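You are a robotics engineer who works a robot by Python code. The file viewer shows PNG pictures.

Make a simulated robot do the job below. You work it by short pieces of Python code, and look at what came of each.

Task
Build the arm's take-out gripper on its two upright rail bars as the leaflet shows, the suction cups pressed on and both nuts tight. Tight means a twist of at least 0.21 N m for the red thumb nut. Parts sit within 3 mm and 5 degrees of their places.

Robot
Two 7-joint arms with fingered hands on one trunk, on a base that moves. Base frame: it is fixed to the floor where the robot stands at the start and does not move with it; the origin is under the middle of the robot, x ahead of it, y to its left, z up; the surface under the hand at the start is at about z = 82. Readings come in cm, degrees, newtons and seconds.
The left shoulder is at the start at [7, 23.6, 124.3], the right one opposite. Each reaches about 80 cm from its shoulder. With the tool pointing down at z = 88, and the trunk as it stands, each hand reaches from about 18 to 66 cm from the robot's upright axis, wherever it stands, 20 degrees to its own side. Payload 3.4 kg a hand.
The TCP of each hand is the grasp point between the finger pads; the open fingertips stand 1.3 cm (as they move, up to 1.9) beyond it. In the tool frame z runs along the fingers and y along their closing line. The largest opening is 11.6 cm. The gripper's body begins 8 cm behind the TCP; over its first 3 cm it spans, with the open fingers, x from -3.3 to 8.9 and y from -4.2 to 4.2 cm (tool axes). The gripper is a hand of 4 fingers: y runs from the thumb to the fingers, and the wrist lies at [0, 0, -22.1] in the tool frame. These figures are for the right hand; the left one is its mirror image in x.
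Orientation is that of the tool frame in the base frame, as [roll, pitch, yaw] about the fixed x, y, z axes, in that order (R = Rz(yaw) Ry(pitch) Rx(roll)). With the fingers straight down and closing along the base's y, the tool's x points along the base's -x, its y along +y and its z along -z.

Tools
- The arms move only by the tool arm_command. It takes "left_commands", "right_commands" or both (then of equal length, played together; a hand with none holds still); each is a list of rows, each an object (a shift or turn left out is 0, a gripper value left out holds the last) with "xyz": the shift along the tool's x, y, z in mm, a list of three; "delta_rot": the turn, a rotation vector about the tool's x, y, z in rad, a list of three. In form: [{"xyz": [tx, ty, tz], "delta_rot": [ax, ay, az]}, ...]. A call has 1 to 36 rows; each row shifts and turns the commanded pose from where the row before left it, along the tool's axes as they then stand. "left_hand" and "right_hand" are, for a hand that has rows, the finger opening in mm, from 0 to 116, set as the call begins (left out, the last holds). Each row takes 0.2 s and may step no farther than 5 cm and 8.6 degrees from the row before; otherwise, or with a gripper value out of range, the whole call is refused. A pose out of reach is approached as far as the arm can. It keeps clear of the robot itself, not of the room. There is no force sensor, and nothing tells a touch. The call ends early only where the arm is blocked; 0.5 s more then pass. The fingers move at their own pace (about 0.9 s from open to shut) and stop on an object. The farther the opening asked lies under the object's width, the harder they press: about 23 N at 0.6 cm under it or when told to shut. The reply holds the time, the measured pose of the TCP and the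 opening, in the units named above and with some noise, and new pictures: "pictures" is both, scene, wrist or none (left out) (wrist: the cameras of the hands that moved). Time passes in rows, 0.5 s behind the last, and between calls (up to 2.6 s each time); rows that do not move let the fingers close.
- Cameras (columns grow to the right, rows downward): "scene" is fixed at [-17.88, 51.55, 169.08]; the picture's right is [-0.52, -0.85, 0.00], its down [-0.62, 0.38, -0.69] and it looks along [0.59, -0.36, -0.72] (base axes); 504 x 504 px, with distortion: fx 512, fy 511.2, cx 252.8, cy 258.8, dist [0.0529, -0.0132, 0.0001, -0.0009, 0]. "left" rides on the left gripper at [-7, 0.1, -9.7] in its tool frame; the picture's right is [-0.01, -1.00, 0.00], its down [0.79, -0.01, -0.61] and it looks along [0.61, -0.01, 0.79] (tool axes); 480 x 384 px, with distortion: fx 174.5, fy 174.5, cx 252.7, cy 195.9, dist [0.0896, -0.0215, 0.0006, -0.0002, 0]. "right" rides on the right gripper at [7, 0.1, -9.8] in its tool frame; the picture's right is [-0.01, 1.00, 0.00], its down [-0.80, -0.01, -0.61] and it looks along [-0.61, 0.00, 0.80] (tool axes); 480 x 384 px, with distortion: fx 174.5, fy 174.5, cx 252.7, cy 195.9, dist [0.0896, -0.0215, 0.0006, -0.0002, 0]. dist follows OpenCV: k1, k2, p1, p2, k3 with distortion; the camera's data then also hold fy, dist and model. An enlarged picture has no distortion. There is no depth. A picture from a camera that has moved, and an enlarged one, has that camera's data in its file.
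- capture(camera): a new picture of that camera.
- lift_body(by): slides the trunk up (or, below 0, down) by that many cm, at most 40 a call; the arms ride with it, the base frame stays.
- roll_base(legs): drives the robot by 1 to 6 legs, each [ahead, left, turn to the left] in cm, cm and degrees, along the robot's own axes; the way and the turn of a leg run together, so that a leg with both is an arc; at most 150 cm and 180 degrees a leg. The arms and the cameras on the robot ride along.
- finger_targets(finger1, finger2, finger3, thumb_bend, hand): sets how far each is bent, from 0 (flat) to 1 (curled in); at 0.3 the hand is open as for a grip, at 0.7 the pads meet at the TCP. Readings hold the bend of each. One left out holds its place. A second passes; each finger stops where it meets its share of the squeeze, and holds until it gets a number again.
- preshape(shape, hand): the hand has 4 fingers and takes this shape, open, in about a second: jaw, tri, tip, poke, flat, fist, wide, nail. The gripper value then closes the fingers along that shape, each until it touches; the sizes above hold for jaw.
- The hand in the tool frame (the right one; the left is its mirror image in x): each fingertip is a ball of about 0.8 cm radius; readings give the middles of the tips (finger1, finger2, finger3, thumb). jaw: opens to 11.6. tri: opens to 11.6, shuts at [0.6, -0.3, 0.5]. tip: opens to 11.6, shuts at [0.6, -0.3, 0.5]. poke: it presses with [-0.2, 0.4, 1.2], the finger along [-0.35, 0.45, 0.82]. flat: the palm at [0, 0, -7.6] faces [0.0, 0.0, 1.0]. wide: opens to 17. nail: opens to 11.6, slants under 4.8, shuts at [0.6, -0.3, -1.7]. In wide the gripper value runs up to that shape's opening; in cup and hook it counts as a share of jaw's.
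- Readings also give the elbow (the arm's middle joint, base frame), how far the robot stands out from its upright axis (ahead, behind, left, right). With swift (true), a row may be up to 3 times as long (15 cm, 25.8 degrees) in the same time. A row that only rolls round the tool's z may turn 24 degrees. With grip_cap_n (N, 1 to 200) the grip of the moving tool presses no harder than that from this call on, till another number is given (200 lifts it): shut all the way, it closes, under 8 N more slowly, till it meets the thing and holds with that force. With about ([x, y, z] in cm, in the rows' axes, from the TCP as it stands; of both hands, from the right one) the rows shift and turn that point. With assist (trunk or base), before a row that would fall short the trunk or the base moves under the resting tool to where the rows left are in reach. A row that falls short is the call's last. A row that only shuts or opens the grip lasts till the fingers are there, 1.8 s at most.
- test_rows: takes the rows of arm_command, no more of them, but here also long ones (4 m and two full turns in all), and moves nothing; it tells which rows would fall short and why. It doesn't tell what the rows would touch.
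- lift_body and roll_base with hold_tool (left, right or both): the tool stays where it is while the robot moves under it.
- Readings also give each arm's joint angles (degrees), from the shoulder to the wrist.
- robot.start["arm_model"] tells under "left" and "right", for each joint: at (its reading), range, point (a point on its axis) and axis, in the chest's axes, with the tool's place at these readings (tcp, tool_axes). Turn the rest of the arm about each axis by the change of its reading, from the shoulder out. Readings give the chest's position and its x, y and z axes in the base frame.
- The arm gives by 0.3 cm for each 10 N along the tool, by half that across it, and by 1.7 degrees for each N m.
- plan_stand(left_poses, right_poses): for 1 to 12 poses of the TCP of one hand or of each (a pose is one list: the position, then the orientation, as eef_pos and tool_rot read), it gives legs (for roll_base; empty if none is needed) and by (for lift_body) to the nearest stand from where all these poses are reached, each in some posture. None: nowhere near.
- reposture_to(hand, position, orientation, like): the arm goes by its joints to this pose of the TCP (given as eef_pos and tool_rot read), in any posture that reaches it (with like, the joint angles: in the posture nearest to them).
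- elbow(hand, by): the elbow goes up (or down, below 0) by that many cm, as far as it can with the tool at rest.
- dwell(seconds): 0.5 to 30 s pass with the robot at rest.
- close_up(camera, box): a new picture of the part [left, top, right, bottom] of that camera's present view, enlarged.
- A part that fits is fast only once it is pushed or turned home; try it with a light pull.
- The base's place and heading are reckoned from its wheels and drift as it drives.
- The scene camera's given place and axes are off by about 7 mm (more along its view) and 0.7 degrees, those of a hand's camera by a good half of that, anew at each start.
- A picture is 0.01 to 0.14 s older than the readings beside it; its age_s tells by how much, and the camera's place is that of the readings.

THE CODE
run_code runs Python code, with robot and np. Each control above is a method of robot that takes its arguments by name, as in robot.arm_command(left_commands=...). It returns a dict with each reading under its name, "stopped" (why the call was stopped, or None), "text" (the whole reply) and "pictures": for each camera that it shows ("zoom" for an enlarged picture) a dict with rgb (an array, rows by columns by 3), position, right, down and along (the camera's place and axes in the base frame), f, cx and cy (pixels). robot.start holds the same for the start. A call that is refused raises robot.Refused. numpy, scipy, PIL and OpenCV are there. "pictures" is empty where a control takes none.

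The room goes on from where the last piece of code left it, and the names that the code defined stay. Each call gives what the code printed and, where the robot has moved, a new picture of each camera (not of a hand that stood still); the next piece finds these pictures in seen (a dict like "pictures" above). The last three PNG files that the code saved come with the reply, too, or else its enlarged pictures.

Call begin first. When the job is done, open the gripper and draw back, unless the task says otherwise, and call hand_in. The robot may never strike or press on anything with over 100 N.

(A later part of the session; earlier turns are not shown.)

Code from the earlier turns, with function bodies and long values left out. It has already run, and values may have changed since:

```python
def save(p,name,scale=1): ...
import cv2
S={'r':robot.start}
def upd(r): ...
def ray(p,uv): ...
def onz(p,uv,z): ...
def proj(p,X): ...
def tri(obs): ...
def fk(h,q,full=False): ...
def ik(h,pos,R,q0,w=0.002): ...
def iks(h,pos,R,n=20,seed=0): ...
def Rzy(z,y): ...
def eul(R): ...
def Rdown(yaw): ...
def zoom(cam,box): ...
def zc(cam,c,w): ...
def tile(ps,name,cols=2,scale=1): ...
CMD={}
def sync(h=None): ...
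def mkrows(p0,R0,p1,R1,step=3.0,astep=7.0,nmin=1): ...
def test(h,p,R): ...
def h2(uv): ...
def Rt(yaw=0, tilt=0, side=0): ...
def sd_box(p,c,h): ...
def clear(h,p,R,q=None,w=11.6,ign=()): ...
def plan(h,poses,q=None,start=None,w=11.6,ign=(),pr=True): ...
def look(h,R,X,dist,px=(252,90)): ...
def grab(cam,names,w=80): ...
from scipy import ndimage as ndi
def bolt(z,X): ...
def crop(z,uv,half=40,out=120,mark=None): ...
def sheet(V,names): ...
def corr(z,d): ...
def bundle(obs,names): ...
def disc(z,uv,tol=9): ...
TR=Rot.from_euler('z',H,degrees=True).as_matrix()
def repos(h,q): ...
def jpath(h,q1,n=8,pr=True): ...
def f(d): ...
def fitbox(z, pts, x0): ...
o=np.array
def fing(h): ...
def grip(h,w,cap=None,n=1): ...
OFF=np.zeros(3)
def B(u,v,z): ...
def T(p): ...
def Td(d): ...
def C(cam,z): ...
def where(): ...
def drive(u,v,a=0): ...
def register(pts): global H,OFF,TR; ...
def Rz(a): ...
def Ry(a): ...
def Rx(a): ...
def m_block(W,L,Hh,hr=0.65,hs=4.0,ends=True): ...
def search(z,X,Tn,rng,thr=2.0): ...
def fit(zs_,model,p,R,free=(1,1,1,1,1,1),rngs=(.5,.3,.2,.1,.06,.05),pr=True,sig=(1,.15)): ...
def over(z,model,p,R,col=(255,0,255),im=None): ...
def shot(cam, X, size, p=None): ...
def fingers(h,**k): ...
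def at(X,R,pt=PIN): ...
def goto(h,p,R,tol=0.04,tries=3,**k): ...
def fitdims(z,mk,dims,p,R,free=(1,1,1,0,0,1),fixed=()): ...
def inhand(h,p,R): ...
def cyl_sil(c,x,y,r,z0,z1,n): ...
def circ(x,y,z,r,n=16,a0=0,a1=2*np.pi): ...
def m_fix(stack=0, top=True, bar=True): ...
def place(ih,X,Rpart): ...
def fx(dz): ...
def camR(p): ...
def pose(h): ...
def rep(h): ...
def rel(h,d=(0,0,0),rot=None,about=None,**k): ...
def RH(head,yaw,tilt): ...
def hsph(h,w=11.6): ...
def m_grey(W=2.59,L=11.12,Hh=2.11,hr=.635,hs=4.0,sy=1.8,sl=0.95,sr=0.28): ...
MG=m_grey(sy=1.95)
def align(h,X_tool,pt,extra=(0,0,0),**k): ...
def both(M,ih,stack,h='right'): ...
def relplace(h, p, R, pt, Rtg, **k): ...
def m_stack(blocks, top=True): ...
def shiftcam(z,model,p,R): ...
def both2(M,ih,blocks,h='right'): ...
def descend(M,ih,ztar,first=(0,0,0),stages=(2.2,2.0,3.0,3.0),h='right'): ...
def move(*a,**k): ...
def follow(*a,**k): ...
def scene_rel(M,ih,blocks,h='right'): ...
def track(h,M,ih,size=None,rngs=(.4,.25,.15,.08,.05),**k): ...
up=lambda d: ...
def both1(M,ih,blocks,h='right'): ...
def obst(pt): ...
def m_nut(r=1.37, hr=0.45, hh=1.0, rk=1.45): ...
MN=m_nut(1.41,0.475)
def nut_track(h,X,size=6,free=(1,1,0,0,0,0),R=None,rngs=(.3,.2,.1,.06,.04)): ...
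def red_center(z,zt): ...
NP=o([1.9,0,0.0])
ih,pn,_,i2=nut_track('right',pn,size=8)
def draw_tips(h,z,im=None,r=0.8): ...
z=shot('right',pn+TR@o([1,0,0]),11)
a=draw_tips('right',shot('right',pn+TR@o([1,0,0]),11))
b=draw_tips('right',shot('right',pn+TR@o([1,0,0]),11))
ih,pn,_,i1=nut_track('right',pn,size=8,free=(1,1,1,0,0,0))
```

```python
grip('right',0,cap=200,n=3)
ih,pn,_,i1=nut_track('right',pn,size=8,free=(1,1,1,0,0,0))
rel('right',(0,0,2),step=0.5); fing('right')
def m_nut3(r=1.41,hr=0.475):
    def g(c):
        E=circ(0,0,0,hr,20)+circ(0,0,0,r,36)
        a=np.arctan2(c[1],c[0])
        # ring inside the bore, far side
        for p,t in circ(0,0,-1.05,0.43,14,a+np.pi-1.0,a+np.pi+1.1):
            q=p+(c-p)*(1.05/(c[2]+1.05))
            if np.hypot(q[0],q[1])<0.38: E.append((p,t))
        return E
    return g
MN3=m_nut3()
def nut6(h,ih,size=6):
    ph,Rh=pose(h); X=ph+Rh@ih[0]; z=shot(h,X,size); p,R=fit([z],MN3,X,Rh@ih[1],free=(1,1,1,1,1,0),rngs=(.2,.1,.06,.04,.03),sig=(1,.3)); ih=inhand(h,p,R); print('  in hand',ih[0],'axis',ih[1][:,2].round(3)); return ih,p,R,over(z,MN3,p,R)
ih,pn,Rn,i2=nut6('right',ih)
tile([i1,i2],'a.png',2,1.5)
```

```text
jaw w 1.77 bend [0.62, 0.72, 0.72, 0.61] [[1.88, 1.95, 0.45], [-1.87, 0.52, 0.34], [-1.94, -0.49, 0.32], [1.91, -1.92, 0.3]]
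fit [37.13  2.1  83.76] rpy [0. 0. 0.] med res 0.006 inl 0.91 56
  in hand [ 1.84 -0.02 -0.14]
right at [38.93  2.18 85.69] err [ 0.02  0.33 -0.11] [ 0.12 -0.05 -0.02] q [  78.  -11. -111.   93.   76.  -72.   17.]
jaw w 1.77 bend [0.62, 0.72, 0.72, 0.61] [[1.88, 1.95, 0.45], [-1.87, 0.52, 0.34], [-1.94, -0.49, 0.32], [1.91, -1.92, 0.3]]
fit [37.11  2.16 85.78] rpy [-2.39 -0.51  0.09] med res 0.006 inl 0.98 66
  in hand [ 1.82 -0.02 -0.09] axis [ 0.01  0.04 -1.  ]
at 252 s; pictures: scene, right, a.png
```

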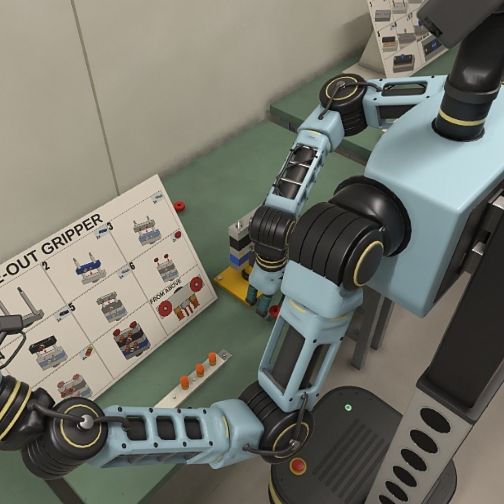

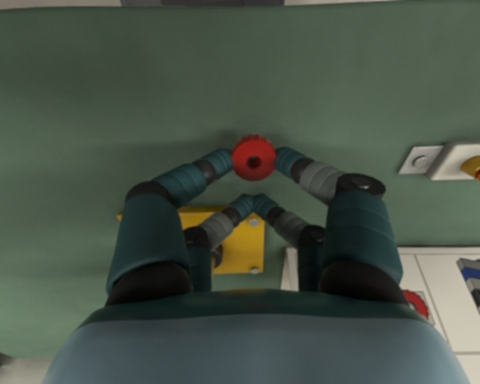

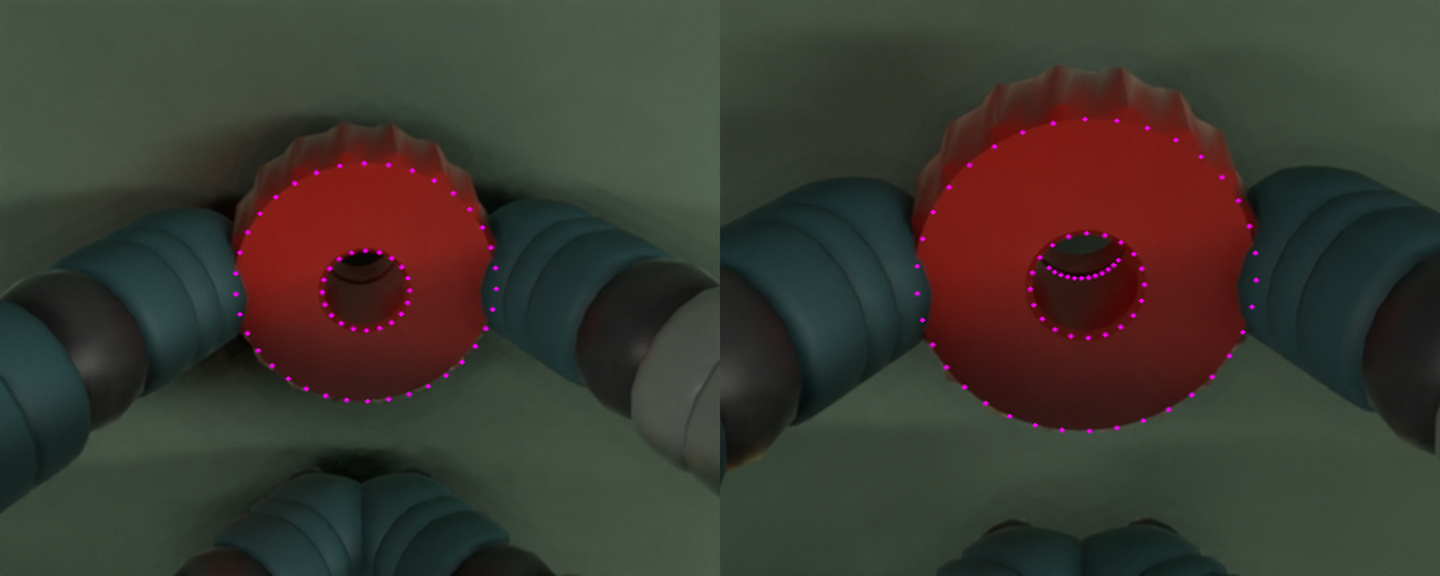

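```python
NA=o([1.86,0,-0.1])   # nut top centre in the tool frame
tl=B(49,0.14,102.25); tr_=B(49,-7.86,102.25)
path=[at(B(36,0,96),Rt(0,0),NA),at(B(36,-1,108.5),Rt(20,0),NA),at(B(44,0,108.5),Rt(80,0),NA),at(tl+[0,0,5.7],Rt(140,0),NA)]
sync(); plan('right',path+[at(tl+[0,0,1],Rt(140-a,0),NA) for a in(0,100,200,300)],w=3)
follow('right',path,step=3.5,astep=8)
ih,pn,Rn,i2=nut6('right',ih)
def m_top():
    # top bar and studs; origin midway between the tips
    def g(c):
        E=[]
        for y in(4,-4): E+=cyl_sil(c,0,y,0.38,-1.5,-.35,7)+circ(0,y,0,.285,16)
        return E
    return g
za=shot('right',B(49,-2,101),16); pf,Rf=fit([za],m_top(),B(49,-3.86,102.25),TR.copy(),free=(1,1,1,0,0,1),rngs=(.4,.25,.15,.08,.05),sig=(.5,.02))
print('nut rel tip',Rf.T@(pn-(pf+Rf@o([0,4,0]))))
zs=shiftcam(shot('scene',B(49,-2,104),14),m_top(),pf,Rf)
tile([over(za,m_top(),pf,Rf,im=over(za,MN3,pn,Rn,(0,255,0))),over(zs,m_top(),pf,Rf,im=over(zs,MN,pn,Rn,(0,255,0)))],'a.png',2,1.6)
```

```text
[37.86  0.   95.9 ] err 0.00 (np.float64(1.6), 'front') [ 88.  -4. -99. 107.  85. -82.  21.] elbow [ 46. -29. 123.]
[ 37.75  -0.36 108.4 ] err 0.00 (np.float64(3.5), 'front') [ 97.  -3. -83. 108.  99. -94.   1.] elbow [ 46. -30. 128.]
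[ 44.32   1.83 108.4 ] err 0.00 (np.float64(5.2), 'fixture') [ 95.  -5. -83.  93.  95. -96. -72.] elbow [ 46. -28. 127.]
[ 47.58   1.34 107.85] err 0.00 (np.float64(4.5), 'fixture') [  93.   -4.  -83.   88.   93.  -97. -138.] elbow [ 46. -29. 126.]
[ 47.58   1.34 103.15] err 0.00 (np.float64(-0.2), 'fixture') [  89.   -4.  -87.   89.   89.  -93. -138.] elbow [ 46. -29. 124.]
[ 50.42   1.34 103.15] err 0.00 (np.float64(-0.2), 'fixture') [ 89.  -4. -87.  83.  89. -93. -43.] elbow [ 46. -29. 124.]
[ 49.93  -1.47 103.15] err 0.00 (np.float64(-0.2), 'fixture') [ 88.   2. -86.  91.  88. -94.  58.] elbow [ 46. -32. 123.]
[ 47.25  -0.5  103.15] err 0.00 (np.float64(-0.2), 'fixture') [ 87.  -0. -85.  94.  87. -95. 163.] elbow [ 46. -31. 123.]
right at [ 47.6    1.31 107.88] err [ 0.02 -0.02  0.03] [ 0.07 -0.05 -0.13] q [  92.   -5.  -82.   88.   92.  -97. -137.]
fit [ 49.06   0.12 108.13] rpy [ -2.02   2.11 139.96] med res 0.006 inl 1.00 67
  in hand [ 1.89 -0.04 -0.25] axis [-0.04  0.03 -1.  ]
fit [ 49.06  -3.73 102.27] rpy [0.   0.   0.25] med res 0.011 inl 0.93 59
nut rel tip [ 0.02 -0.14  5.86]
  scene shift [ 0.04  0.11 -0.07]
at 258 s; pictures: scene, right, a.png
```

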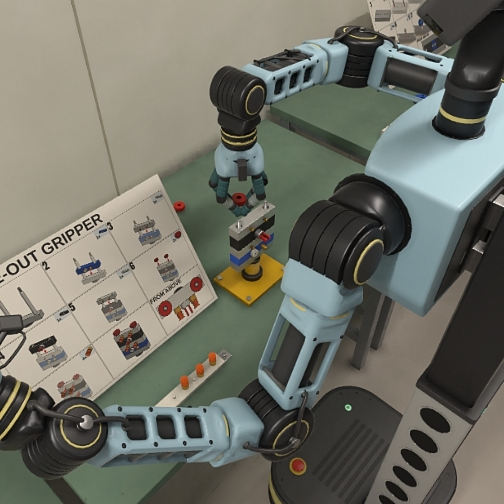

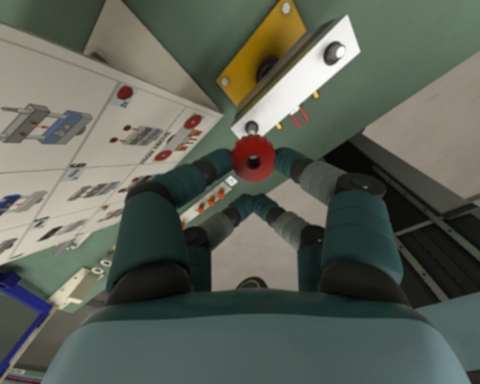

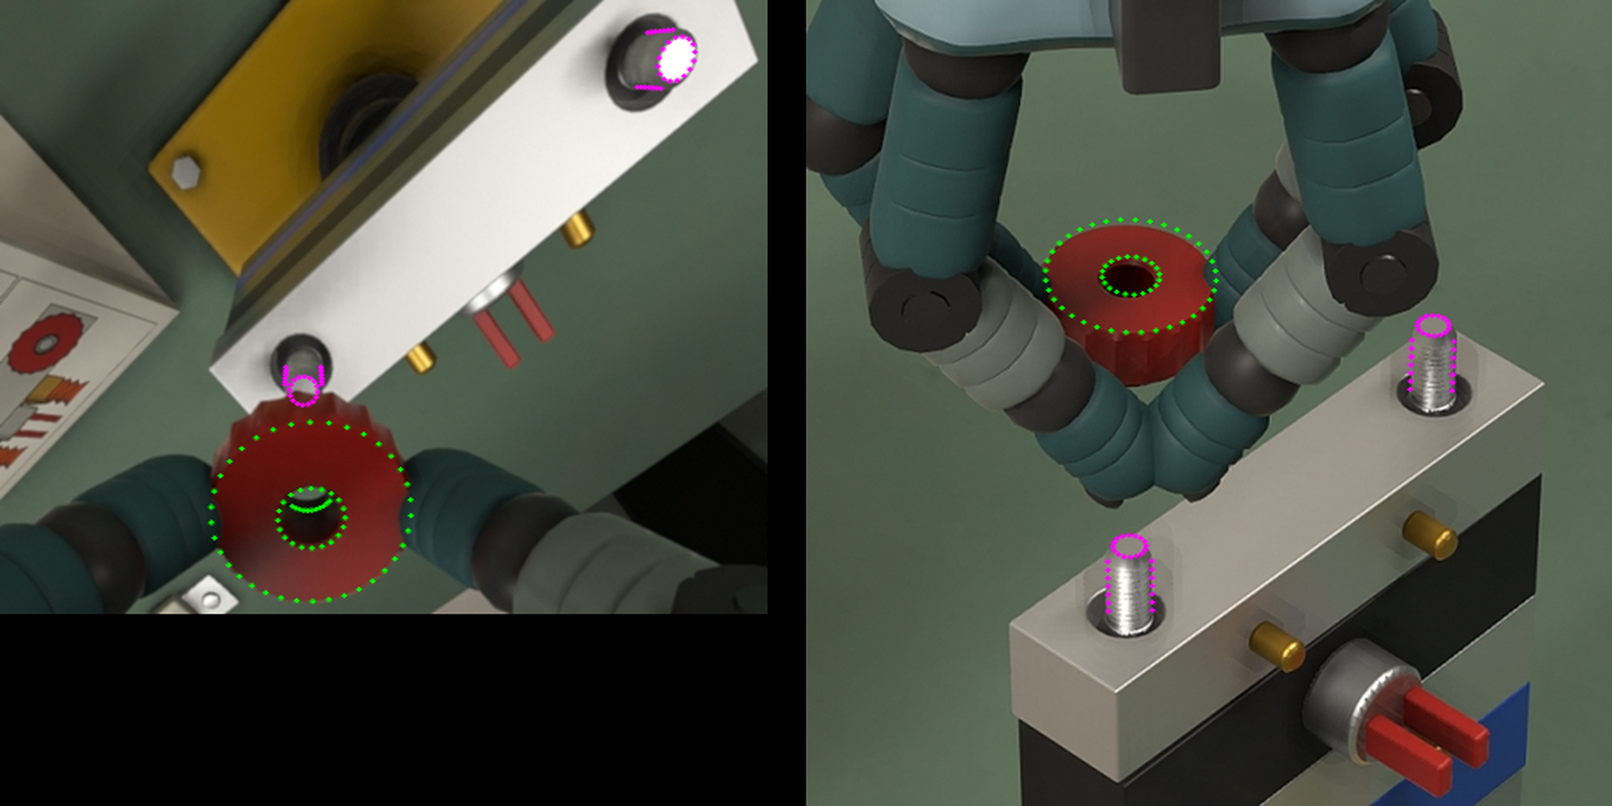

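```python
def nut_scene(X,R=None,size=12):
    zs=shot('scene',X,size); return zs
rel('right',(-0.02,0.14,-4.0),step=0.8)
ims=[]
ih,pn,Rn,i2=nut6('right',ih); ims+= [i2,shot('scene',tl,10)['rgb'][60:444]]
for k in range(2):
    rel('right',(0,0,-0.4),step=0.2)
    ih,pn,Rn,i2=nut6('right',ih); ims+= [i2,shot('scene',tl,10)['rgb'][60:444]]
tile(ims,'a.png',2,1.2)
```

```text
right at [ 47.43   1.36 103.77] err [-0.12 -0.12 -0.08] [ 0.09  0.03 -0.22] q [  89.   -4.  -87.   89.   89.  -93. -137.]
fit [ 49.23  -0.01 104.76] rpy [  0.07   9.51 140.19] med res 0.008 inl 1.00 52
  in hand [ 2.25 -0.12 -0.99] axis [-0.17 -0.   -0.99]
right at [ 47.46   1.51 103.31] err [-0.1   0.03 -0.14] [ 0.11 -0.05 -0.25] q [  89.   -4.  -87.   89.   89.  -93. -137.]
fit [ 49.26   0.14 104.32] rpy [  0.38   9.65 140.21] med res 0.007 inl 0.98 54
  in hand [ 2.26 -0.12 -1.01] axis [-0.17 -0.01 -0.99]
right at [ 47.43   1.51 102.86] err [-0.13  0.03 -0.19] [-0.06  0.06  0.17] q [  88.   -4.  -88.   89.   88.  -92. -137.]
fit [ 48.97   0.35 103.18] rpy [ -1.08   3.88 140.51] med res 0.004 inl 0.97 61
  in hand [ 1.92 -0.1  -0.32] axis [-0.07  0.02 -1.  ]
at 261 s; pictures: scene, right, a.png
```

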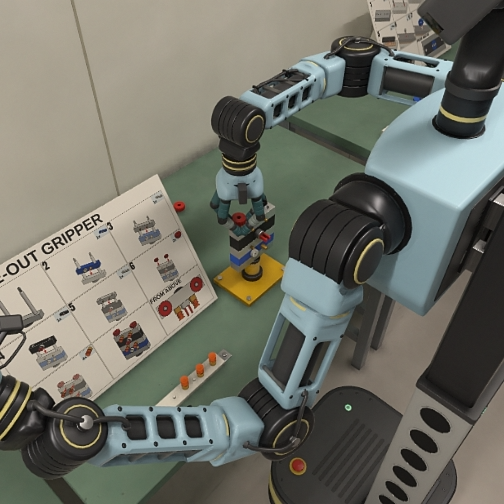

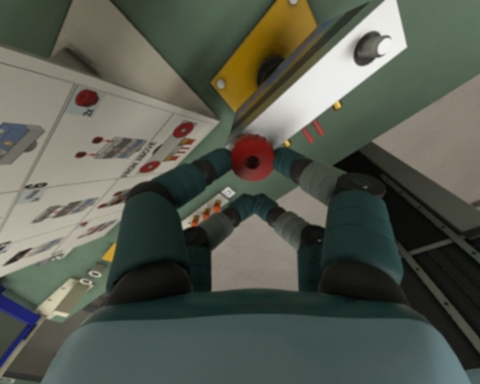

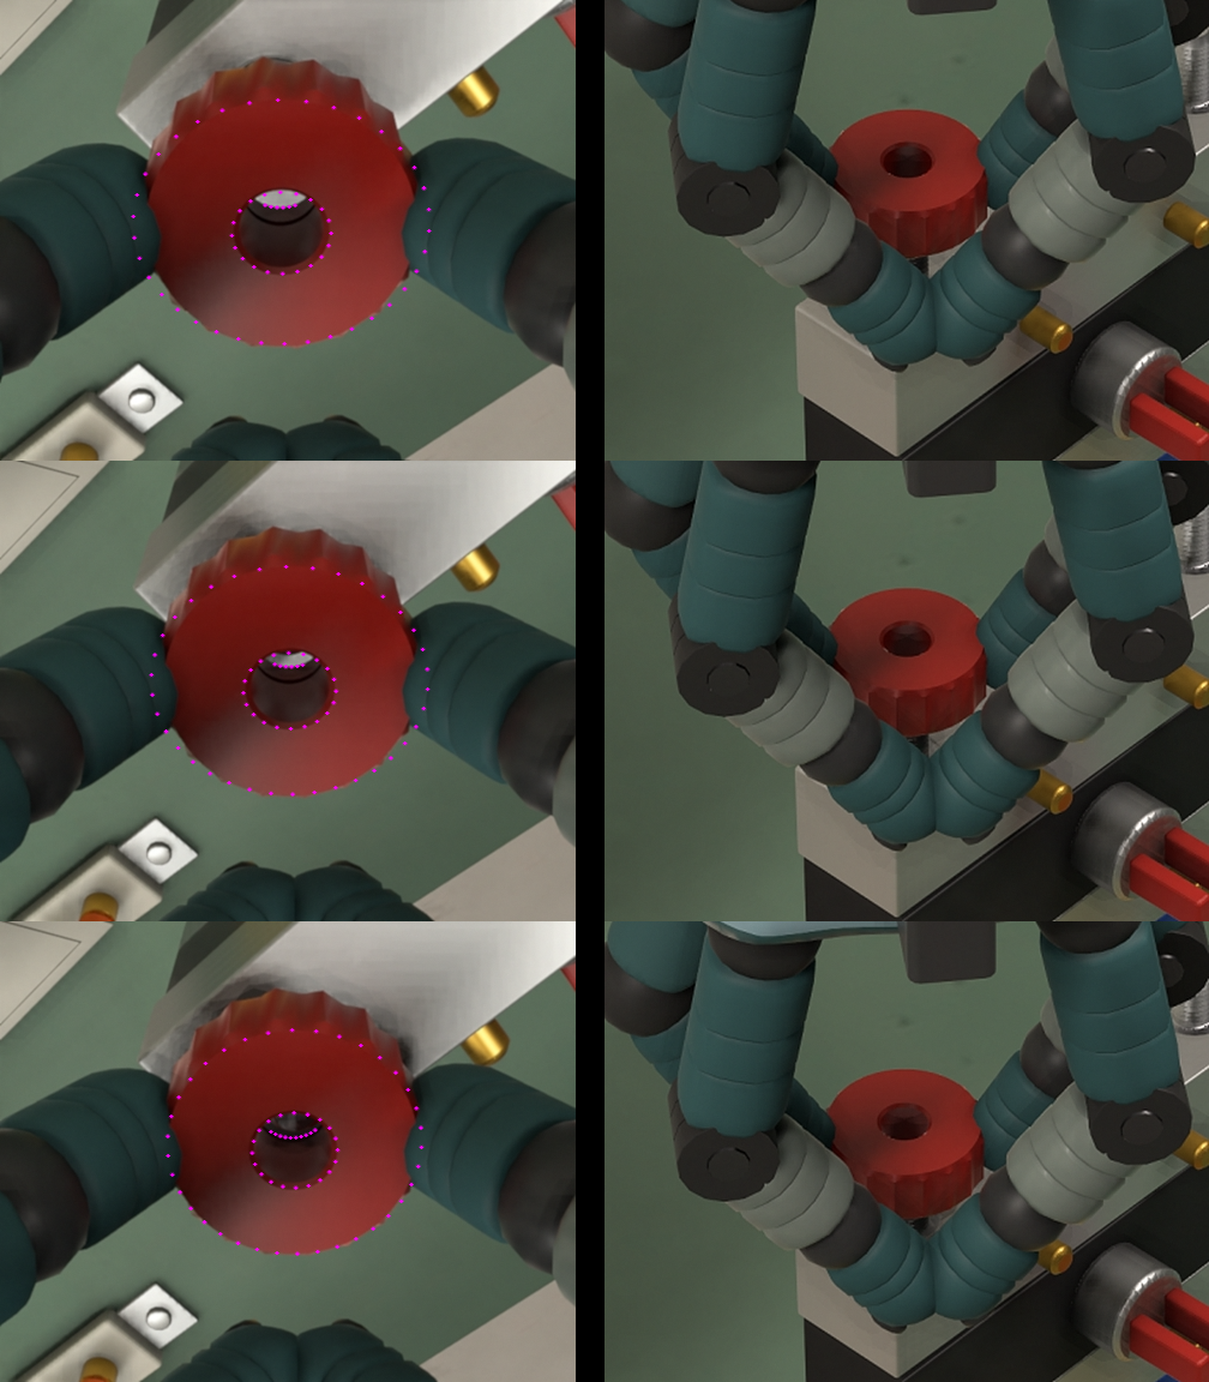

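```python
SSH=o([-0.08,0.05,-0.11])
def sshot(X,size=10):
    z=shot('scene',X,size); z['position']=z['position']+TR@SSH; return z
NZ={}
def nut_h(rod,z0,rngs=(.3,.2,.1,.06,.04)):
    X=o([rod[0],rod[1],z0+OFF[2]]); z=sshot(X)
    p,_=fit([z],MN,X,TR.copy(),free=(0,0,1,0,0,0),rngs=rngs,pr=False)
    p2,_=fit([z],MN,p,TR.copy(),free=(1,1,1,0,0,0),rngs=rngs[2:],pr=False,sig=(.2,.1))
    side=(p2-p)@z['right']
    print('  nut top z %.2f side %.2f'%(T(p)[2],side)); return T(p)[2],over(z,MN,p,TR)[60:444]
def nut3(h,ih,size=6):
    ph,Rh=pose(h); X=ph+Rh@ih[0]; z=shot(h,X,size); p,R=fit([z],MN,X,TR.copy(),free=(1,1,1,0,0,0),rngs=(.2,.1,.06,.04,.03),pr=False); ih=inhand(h,p,R); print('  in hand',ih[0],'at',T(p)); return ih,over(z,MN,p,R)
ih=(o([1.88,-.05,-.2]),ih[1]); ims=[]
zn,a=nut_h(tl,103.15); ih,b=nut3('right',ih)
for k in range(3):
    rel('right',(0,0,-0.25),step=0.13)
    z2,a=nut_h(tl,zn-0.15); ih,b=nut3('right',ih); ims+=[b,a]; d=zn-z2; zn=z2
    if d<0.12: break
tile(ims,'a.png',2,1.2)
```

```text
nut top z 103.00 side 0.01
  in hand [ 1.79 -0.11 -0.04] at [ 48.87   0.45 102.9 ]
right at [ 47.54   1.21 102.57] err [-0.02 -0.27 -0.23] [-0.05  0.08  0.15] q [  88.   -4.  -88.   89.   88.  -92. -137.]
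  nut top z 102.69 side -0.02
  in hand [ 1.86 -0.09 -0.08] at [ 49.02   0.09 102.64]
right at [ 47.56   1.23 102.54] err [ 0.   -0.25 -0.01] [-0.07  0.07  0.1 ] q [  88.   -5.  -88.   89.   88.  -92. -138.]
  nut top z 102.68 side -0.02
  in hand [ 1.85 -0.08 -0.14] at [ 49.03   0.1  102.67]
at 263 s; pictures: scene, right, a.png
```

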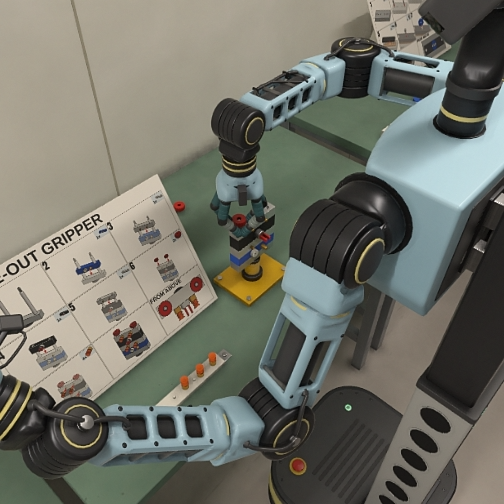

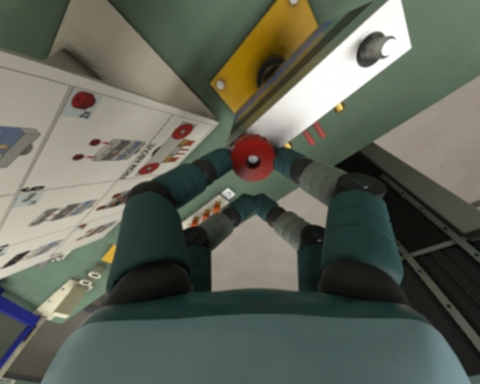

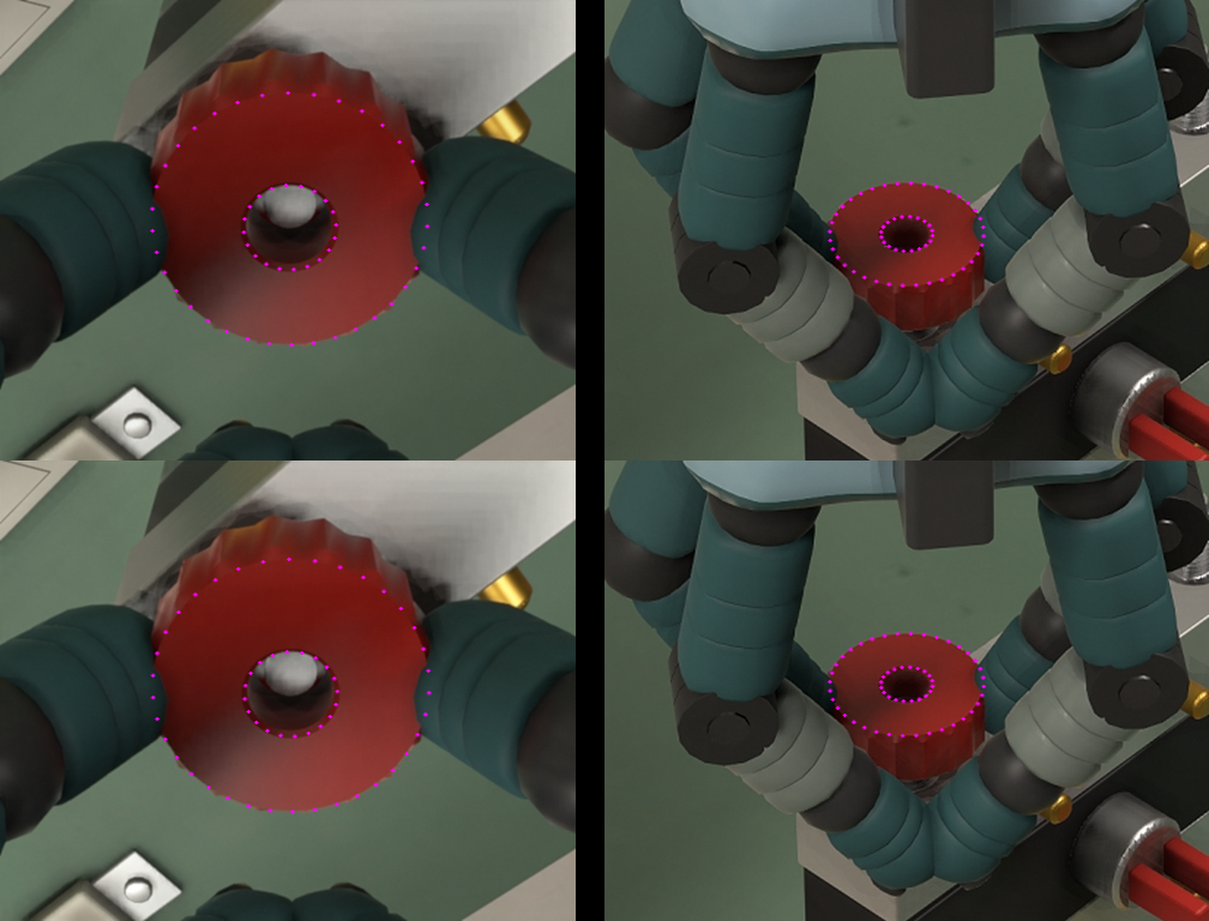

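```python
def twist(h,ang,dz=0,pt=None,astep=8.0,w=None,**kw):
    # ang>0: clockwise seen from above, about the vertical through tool point pt
    p,R=CMD[h]; pt=NA if pt is None else pt; c=p+R@pt; n=int(np.ceil(abs(ang)/astep))
    poses=[at(c+o([0,0,dz*i/n]),Rz(-ang*i/n)@R,pt) for i in range(1,n+1)]
    return follow(h,poses,astep=8.5,w=w,**kw)
NA=o([1.9,-0.03,-0.1]); ims=[]
for k in range(2):
    twist('right',145,-0.04); fing('right')
    zn,a=nut_h(tl,zn-0.03); ih,b=nut3('right',ih); ims+=[b,a]
tile(ims,'a.png',2,1.2)
```

```text
right at [ 50.91   0.28 102.45] err [-0.02  0.14 -0.06] [-0.17 -0.04  0.4 ] q [ 89.  -3. -87.  84.  88. -93.   1.]
jaw w 1.73 bend [0.64, 0.72, 0.72, 0.61] [[1.92, 1.8, 0.39], [-1.87, 0.52, 0.34], [-1.94, -0.49, 0.32], [1.88, -2.14, 0.36]]
  nut top z 102.63 side -0.01
  in hand [ 1.88 -0.23 -0.14] at [ 49.01   0.21 102.59]
right at [ 47.37  -0.78 102.43] err [-0.03 -0.08 -0.04] [-0.09 -0.06 -0.1 ] q [ 85.  -0. -85.  94.  85. -95. 154.]
jaw w 1.78 bend [0.63, 0.72, 0.72, 0.61] [[1.98, 1.96, 0.39], [-1.87, 0.52, 0.34], [-1.94, -0.49, 0.32], [1.77, -2.01, 0.4]]
  nut top z 102.59 side -0.01
  in hand [ 1.79 -0.13 -0.16] at [ 48.85   0.22 102.59]
at 271 s; pictures: scene, right, a.png
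```

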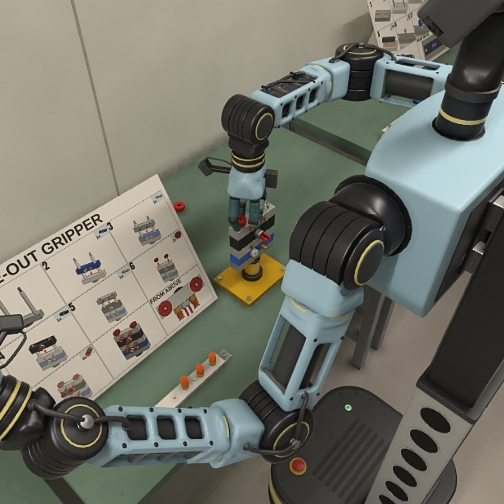

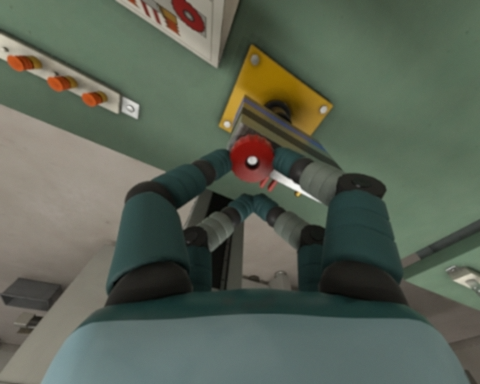

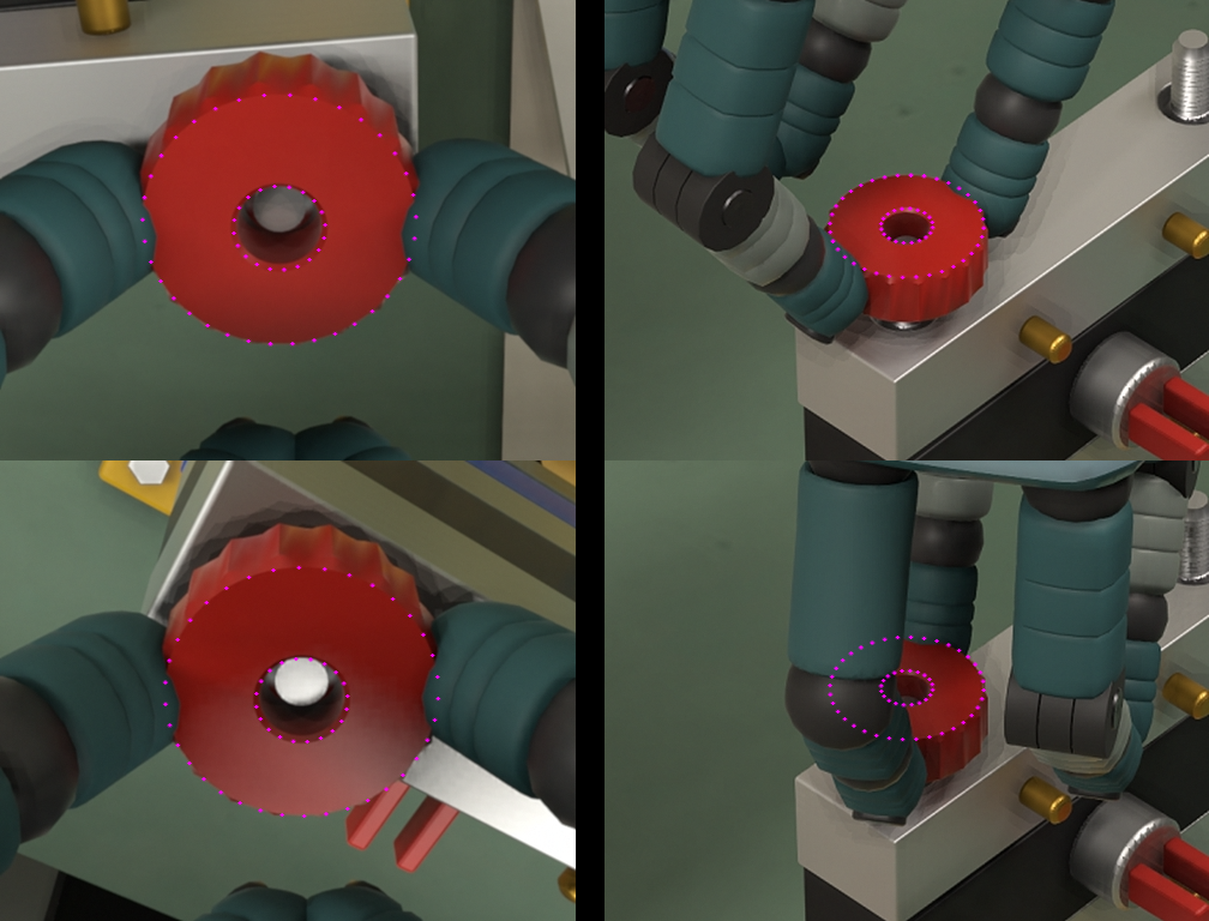

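```python
def yaw_of(h):
    R=CMD[h][1]; x=Td(R[:,0]); return np.degrees(np.arctan2(-x[1],-x[0]))
def regrip(h,back,up=0.0,tgt=(1.82,-0.05,0.0)):
    global ih
    grip(h,46)
    twist(h,-back,up)
    ih,b=nut3(h,(o([1.85,-.05,-0.05]),ih[1]))
    d=ih[0]-o(tgt)
    assert np.abs(d).max()<0.6
    if np.abs(d).max()>0.08:
        align(h,ih[0],tgt,quiet=True); ih,b=nut3(h,(o(tgt),ih[1]))
    grip(h,0,n=2)
    return b
def stroke(rod,ang=290,up=0):
    global zn,ih
    regrip('right',ang,up)
    twist('right',ang,-0.125*ang/360)
    ih,b=nut3('right',ih); z2,a=nut_h(rod,zn-0.1*ang/290,rngs=(.12,.1,.06,.04,.04)); print('ADV %.3f'%(zn-z2)); zn=z2
    return [b,a]
ims=stroke(tl,up=0.3)+stroke(tl)
z=sshot(B(49,-3.86,99.5),16); p,R=fit([z],MG,B(49.05,-3.8,99.45),TR.copy(),free=(1,1,1,0,0,1),rngs=(.2,.1,.06,.04),sig=(.05,.1))
tile(ims,'a.png',2,1.2); save(over(z,MG,p,R),'b.png',1.5)
```

```text
jaw w 4.6 bend [0.54, 0.55, 0.55, 0.54] [[1.88, 3.18, 0.48], [-1.95, 3.02, 0.46], [-1.9, -2.98, 0.51], [1.82, -3.08, 0.36]]
right at [ 47.6    1.55 102.83] err [0.04 0.07 0.06] [ 0.34 -0.06  0.13] q [  88.   -4.  -88.   89.   88.  -92. -138.]
  in hand [1.82 0.07 0.18] at [ 48.95   0.33 102.64]
  in hand [1.8  0.03 0.02] at [ 48.87   0.21 102.61]
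jaw w 1.77 bend [0.59, 0.7, 0.71, 0.6] [[1.96, 2.38, 0.53], [-1.89, 0.84, 0.52], [-1.93, -0.58, 0.49], [1.85, -2.22, 0.59]]
right at [ 47.36  -0.87 102.53] err [ 0.04 -0.08  0.04] [0.09 0.13 0.11] q [ 85.   0. -85.  94.  85. -95. 153.]
  in hand [ 1.88 -0.09  0.03] at [ 48.94   0.15 102.5 ]
  nut top z 102.49 side -0.02
ADV 0.101
jaw w 4.66 bend [0.54, 0.54, 0.54, 0.53] [[1.9, 3.18, 0.51], [-1.86, 3.15, 0.52], [-1.91, -3.18, 0.48], [1.89, -3.06, 0.35]]
right at [ 47.65   1.43 102.69] err [0.17 0.04 0.2 ] [-0.16  0.09  0.04] q [  88.   -5.  -87.   89.   88.  -93. -138.]
  in hand [ 1.82 -0.02  0.07] at [ 49.06   0.28 102.62]
jaw w 1.74 bend [0.59, 0.69, 0.71, 0.61] [[1.82, 2.44, 0.5], [-1.96, 0.98, 0.47], [-1.91, -0.61, 0.52], [1.89, -2.21, 0.56]]
right at [ 47.46  -0.87 102.55] err [ 0.14 -0.08  0.16] [-0.18  0.49  0.29] q [ 85.  -0. -85.  94.  86. -95. 153.]
  in hand [ 1.82 -0.09  0.08] at [ 48.99   0.13 102.45]
  nut top z 102.38 side -0.00
ADV 0.111
fit [ 48.5   -3.26 100.22] rpy [ 0.    0.   -0.66] med res 0.013 inl 0.71 141
at 313 s; pictures: scene, a.png, b.png
```

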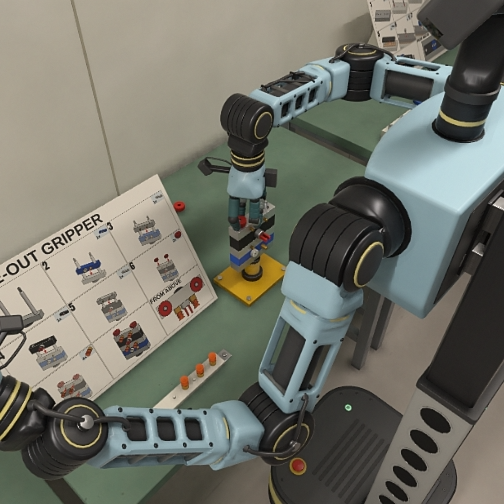

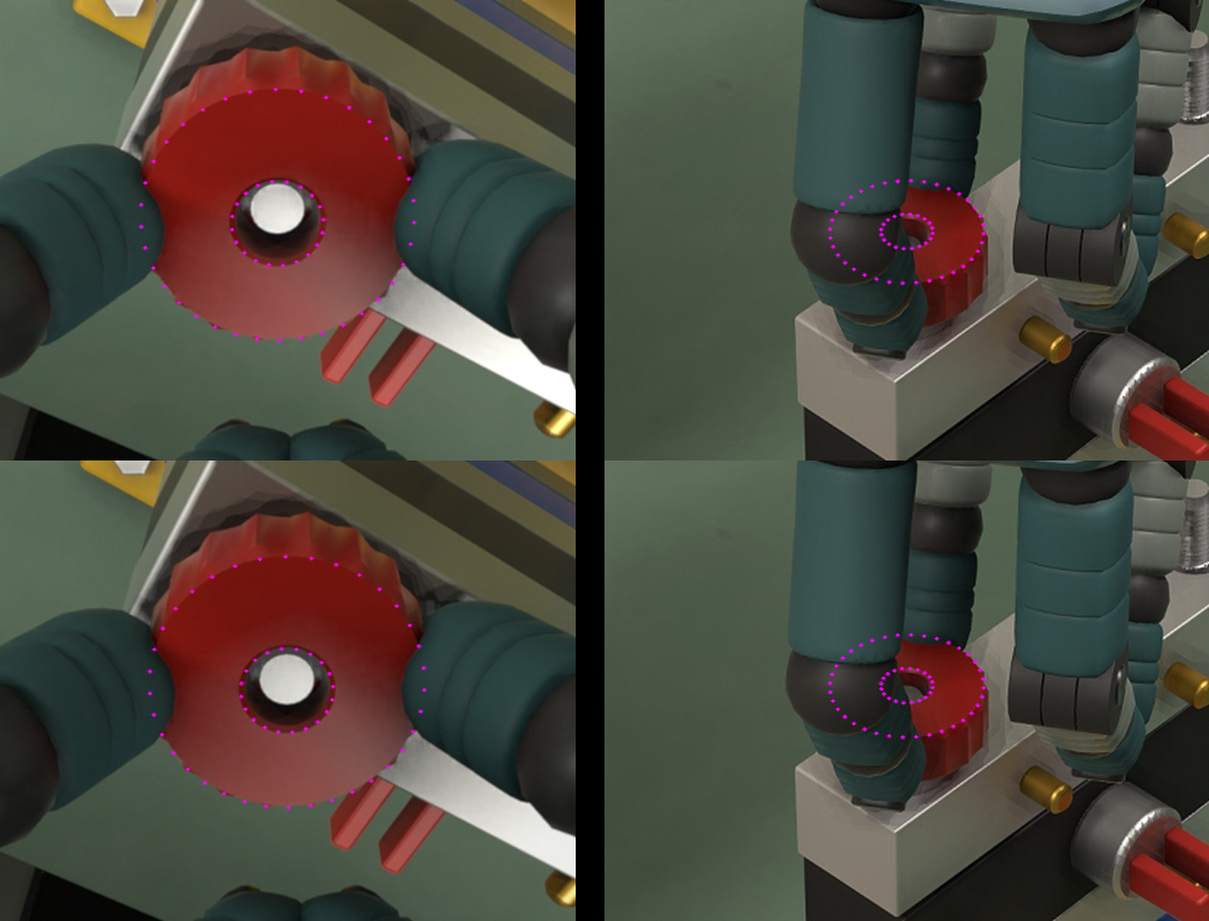

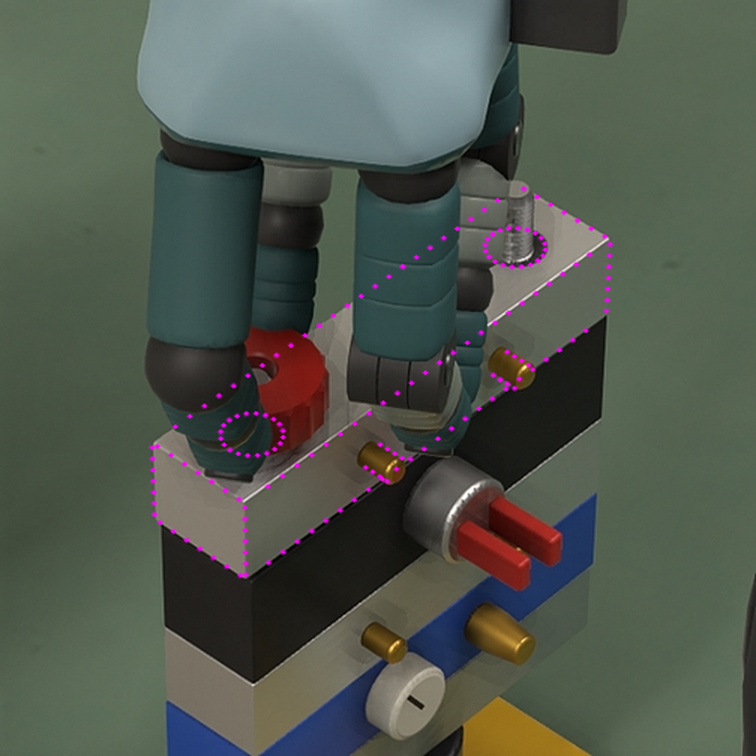

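```python
def knurl(h):
    global ih
    ph,Rh=pose(h); X=ph+Rh@ih[0]; z=shot(h,X,5.5); p,_=fit([z],MN,X,TR.copy(),free=(1,1,1,0,0,0),rngs=(.15,.08,.04,.03),pr=False)
    c=z['position']-p; a0=np.arctan2(c[1],c[0]); phi=a0+np.radians(np.linspace(-50,50,201)[:-1]); rr=np.linspace(1.25,1.8,56)
    Pn=p+np.stack([np.outer(np.cos(phi),rr),np.outer(np.sin(phi),rr),np.full((len(phi),len(rr)),-0.92)],-1)
    uv=proj(z,Pn.reshape(-1,3)).reshape(len(phi),len(rr),2).astype(np.float32)
    g=cv2.remap(cv2.GaussianBlur(z['rgb'],(0,0),1).astype(np.float32),uv[...,0],uv[...,1],cv2.INTER_LINEAR)
    red=np.clip(((g[...,0]-g[...,1])/(g.sum(-1)+20)-0.03)/0.06,0,1); r=red.sum(1)*0.01; r=r-np.polyval(np.polyfit(phi-a0,r,2),phi-a0)
    f=(r*np.exp(-1j*18*phi)).mean(); world=(-np.degrees(np.angle(f))/18)%20
    hand=(world-np.degrees(np.arctan2(Rh[1,0],Rh[0,0])))%20
    print('  knurl world %.1f hand %.1f amp %.3f'%(world,hand,2*abs(f))); return world,hand,z
ims=[]
for k in range(2):
    ims+=stroke(tl); knurl('right')
tile(ims,'a.png',2,1.2)
```

```text
jaw w 4.63 bend [0.54, 0.54, 0.54, 0.54] [[1.91, 3.21, 0.52], [-1.86, 3.11, 0.53], [-1.86, -3.13, 0.48], [1.77, -3.08, 0.41]]
right at [ 47.4    1.36 102.54] err [-0.08 -0.02  0.15] [-0.09 -0.11  0.1 ] q [  88.   -4.  -88.   89.   88.  -92. -137.]
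  in hand [ 1.89 -0.13  0.2 ] at [ 48.93   0.25 102.35]
  in hand [1.77 0.02 0.02] at [ 49.06   0.22 102.44]
jaw w 1.55 bend [0.59, 0.7, 0.71, 0.62] [[1.87, 2.45, 0.48], [-1.99, 0.8, 0.47], [-1.89, -0.54, 0.56], [1.77, -2.08, 0.49]]
right at [ 47.41  -0.79 102.38] err [-0.01 -0.02  0.28] [0.02 0.21 0.04] q [ 86.   0. -85.  94.  86. -95. 153.]
  in hand [ 1.74 -0.09 -0.02] at [ 48.87   0.16 102.39]
  nut top z 102.28 side -0.01
ADV 0.098
  knurl world 3.9 hand 18.0 amp 0.013
jaw w 4.69 bend [0.54, 0.54, 0.55, 0.53] [[1.91, 3.06, 0.36], [-1.88, 3.1, 0.33], [-1.92, -2.96, 0.42], [1.81, -3.2, 0.37]]
right at [ 47.85   1.38 102.38] err [ 0.28 -0.02  0.29] [-0.23 -0.04 -0.01] q [  88.   -5.  -88.   88.   88.  -92. -138.]
  in hand [1.68 0.08 0.12] at [ 49.09   0.24 102.27]
  in hand [1.71 0.02 0.08] at [ 48.87   0.12 102.26]
jaw w 2.1 bend [0.6, 0.69, 0.69, 0.6] [[1.94, 2.31, 0.53], [-1.88, 0.95, 0.43], [-1.88, -0.9, 0.41], [1.8, -2.22, 0.48]]
right at [ 47.29  -0.81 102.22] err [ 0.06 -0.03  0.35] [-0.22  0.05  0.44] q [ 85.  -0. -85.  94.  85. -95. 153.]
  in hand [ 1.85 -0.06  0.01] at [ 48.86   0.17 102.21]
  nut top z 102.19 side -0.01
ADV 0.095
  knurl world 18.5 hand 12.1 amp 0.018
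at 355 s; pictures: scene, a.png
```

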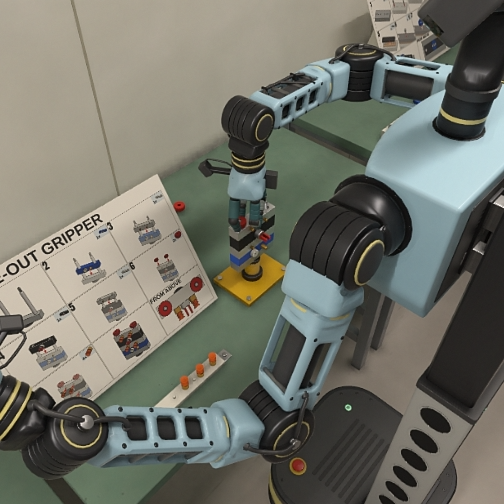

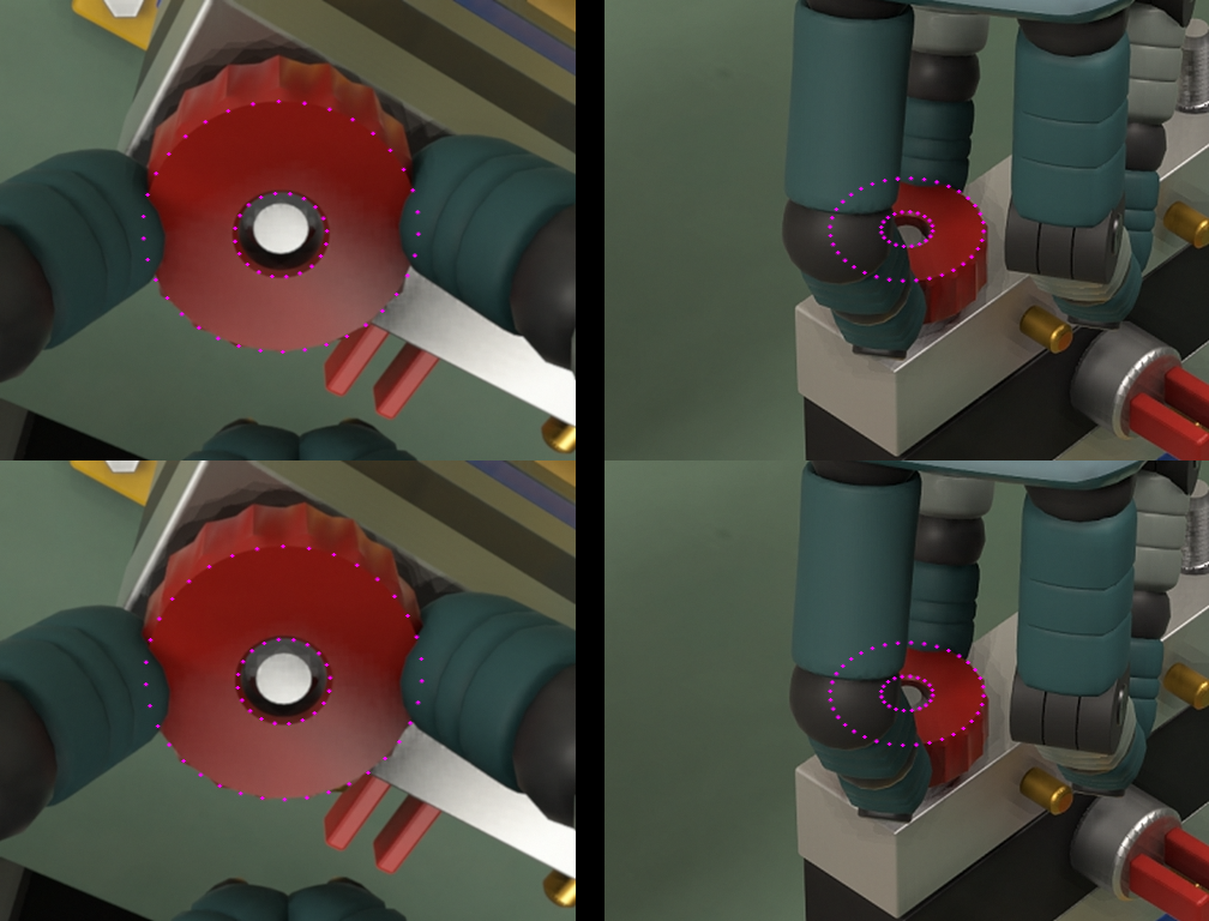

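```python
def wrap(a): return (a+10)%20-10
def careful(rod,total=270,st=30):
    global zn
    w0,h0,z=knurl('right'); ims=[z]; done=0
    while done+st<=total:
        twist('right',st,-0.125*st/360); done+=st
        w1,h1,z=knurl('right'); ims.append(z); s=wrap(h1-h0); h0=h1; print('   turned',done,'slip %.1f'%s,S['r']['right_fingertips'][0],S['r']['right_fingertips'][3])
        if abs(s)>3.5: break
    zn,a=nut_h(rod,zn-0.125*done/360,rngs=(.12,.1,.06,.04,.04)); tile(ims[-6:],'a.png',3); return done
regrip('right',290); robot.dwell(seconds=0.5)
done=careful(tl,300)
```

```text
jaw w 4.54 bend [0.54, 0.55, 0.55, 0.55] [[1.9, 3.09, 0.53], [-1.86, 3.0, 0.41], [-1.91, -3.0, 0.55], [1.81, -3.08, 0.41]]
right at [ 47.72   1.42 102.01] err [0.34 0.04 0.13] [-0.04 -0.14  0.11] q [  88.   -4.  -88.   89.   88.  -92. -138.]
  in hand [ 1.72  0.04 -0.01] at [ 49.02   0.29 102.02]
  in hand [ 1.79  0.02 -0.01] at [ 49.03   0.27 102.3 ]
jaw w 1.66 bend [0.59, 0.7, 0.7, 0.61] [[1.93, 2.29, 0.57], [-1.88, 0.8, 0.52], [-1.88, -0.66, 0.48], [1.85, -2.29, 0.54]]
  knurl world 16.9 hand 1.0 amp 0.028
right at [ 48.26   2.11 102.19] err [0.21 0.15 0.31] [-0.14  0.19  0.84] q [  88.   -6.  -88.   86.   88.  -92. -110.]
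  knurl world 6.7 hand 20.0 amp 0.030
   turned 30 slip -1.0 [1.93, 2.07, 0.39] [1.79, -1.9, 0.41]
right at [ 49.32   2.13 102.13] err [0.3  0.06 0.27] [0.18 0.21 0.91] q [ 88.  -6. -87.  83.  87. -92. -82.]
  knurl world 19.1 hand 2.3 amp 0.034
   turned 60 slip 2.3 [1.93, 2.07, 0.39] [1.79, -1.9, 0.41]
right at [ 50.59   2.26 102.12] err [0.67 0.6  0.27] [ 0.59 -0.29  0.62] q [ 88.  -5. -87.  83.  87. -92. -53.]
  knurl world 18.4 hand 11.8 amp 0.000
   turned 90 slip 9.5 [1.86, 1.83, 0.32] [1.68, -1.6, 0.42]
  nut top z 102.20 side -0.02
at 372 s; pictures: scene, right, left, a.png
```

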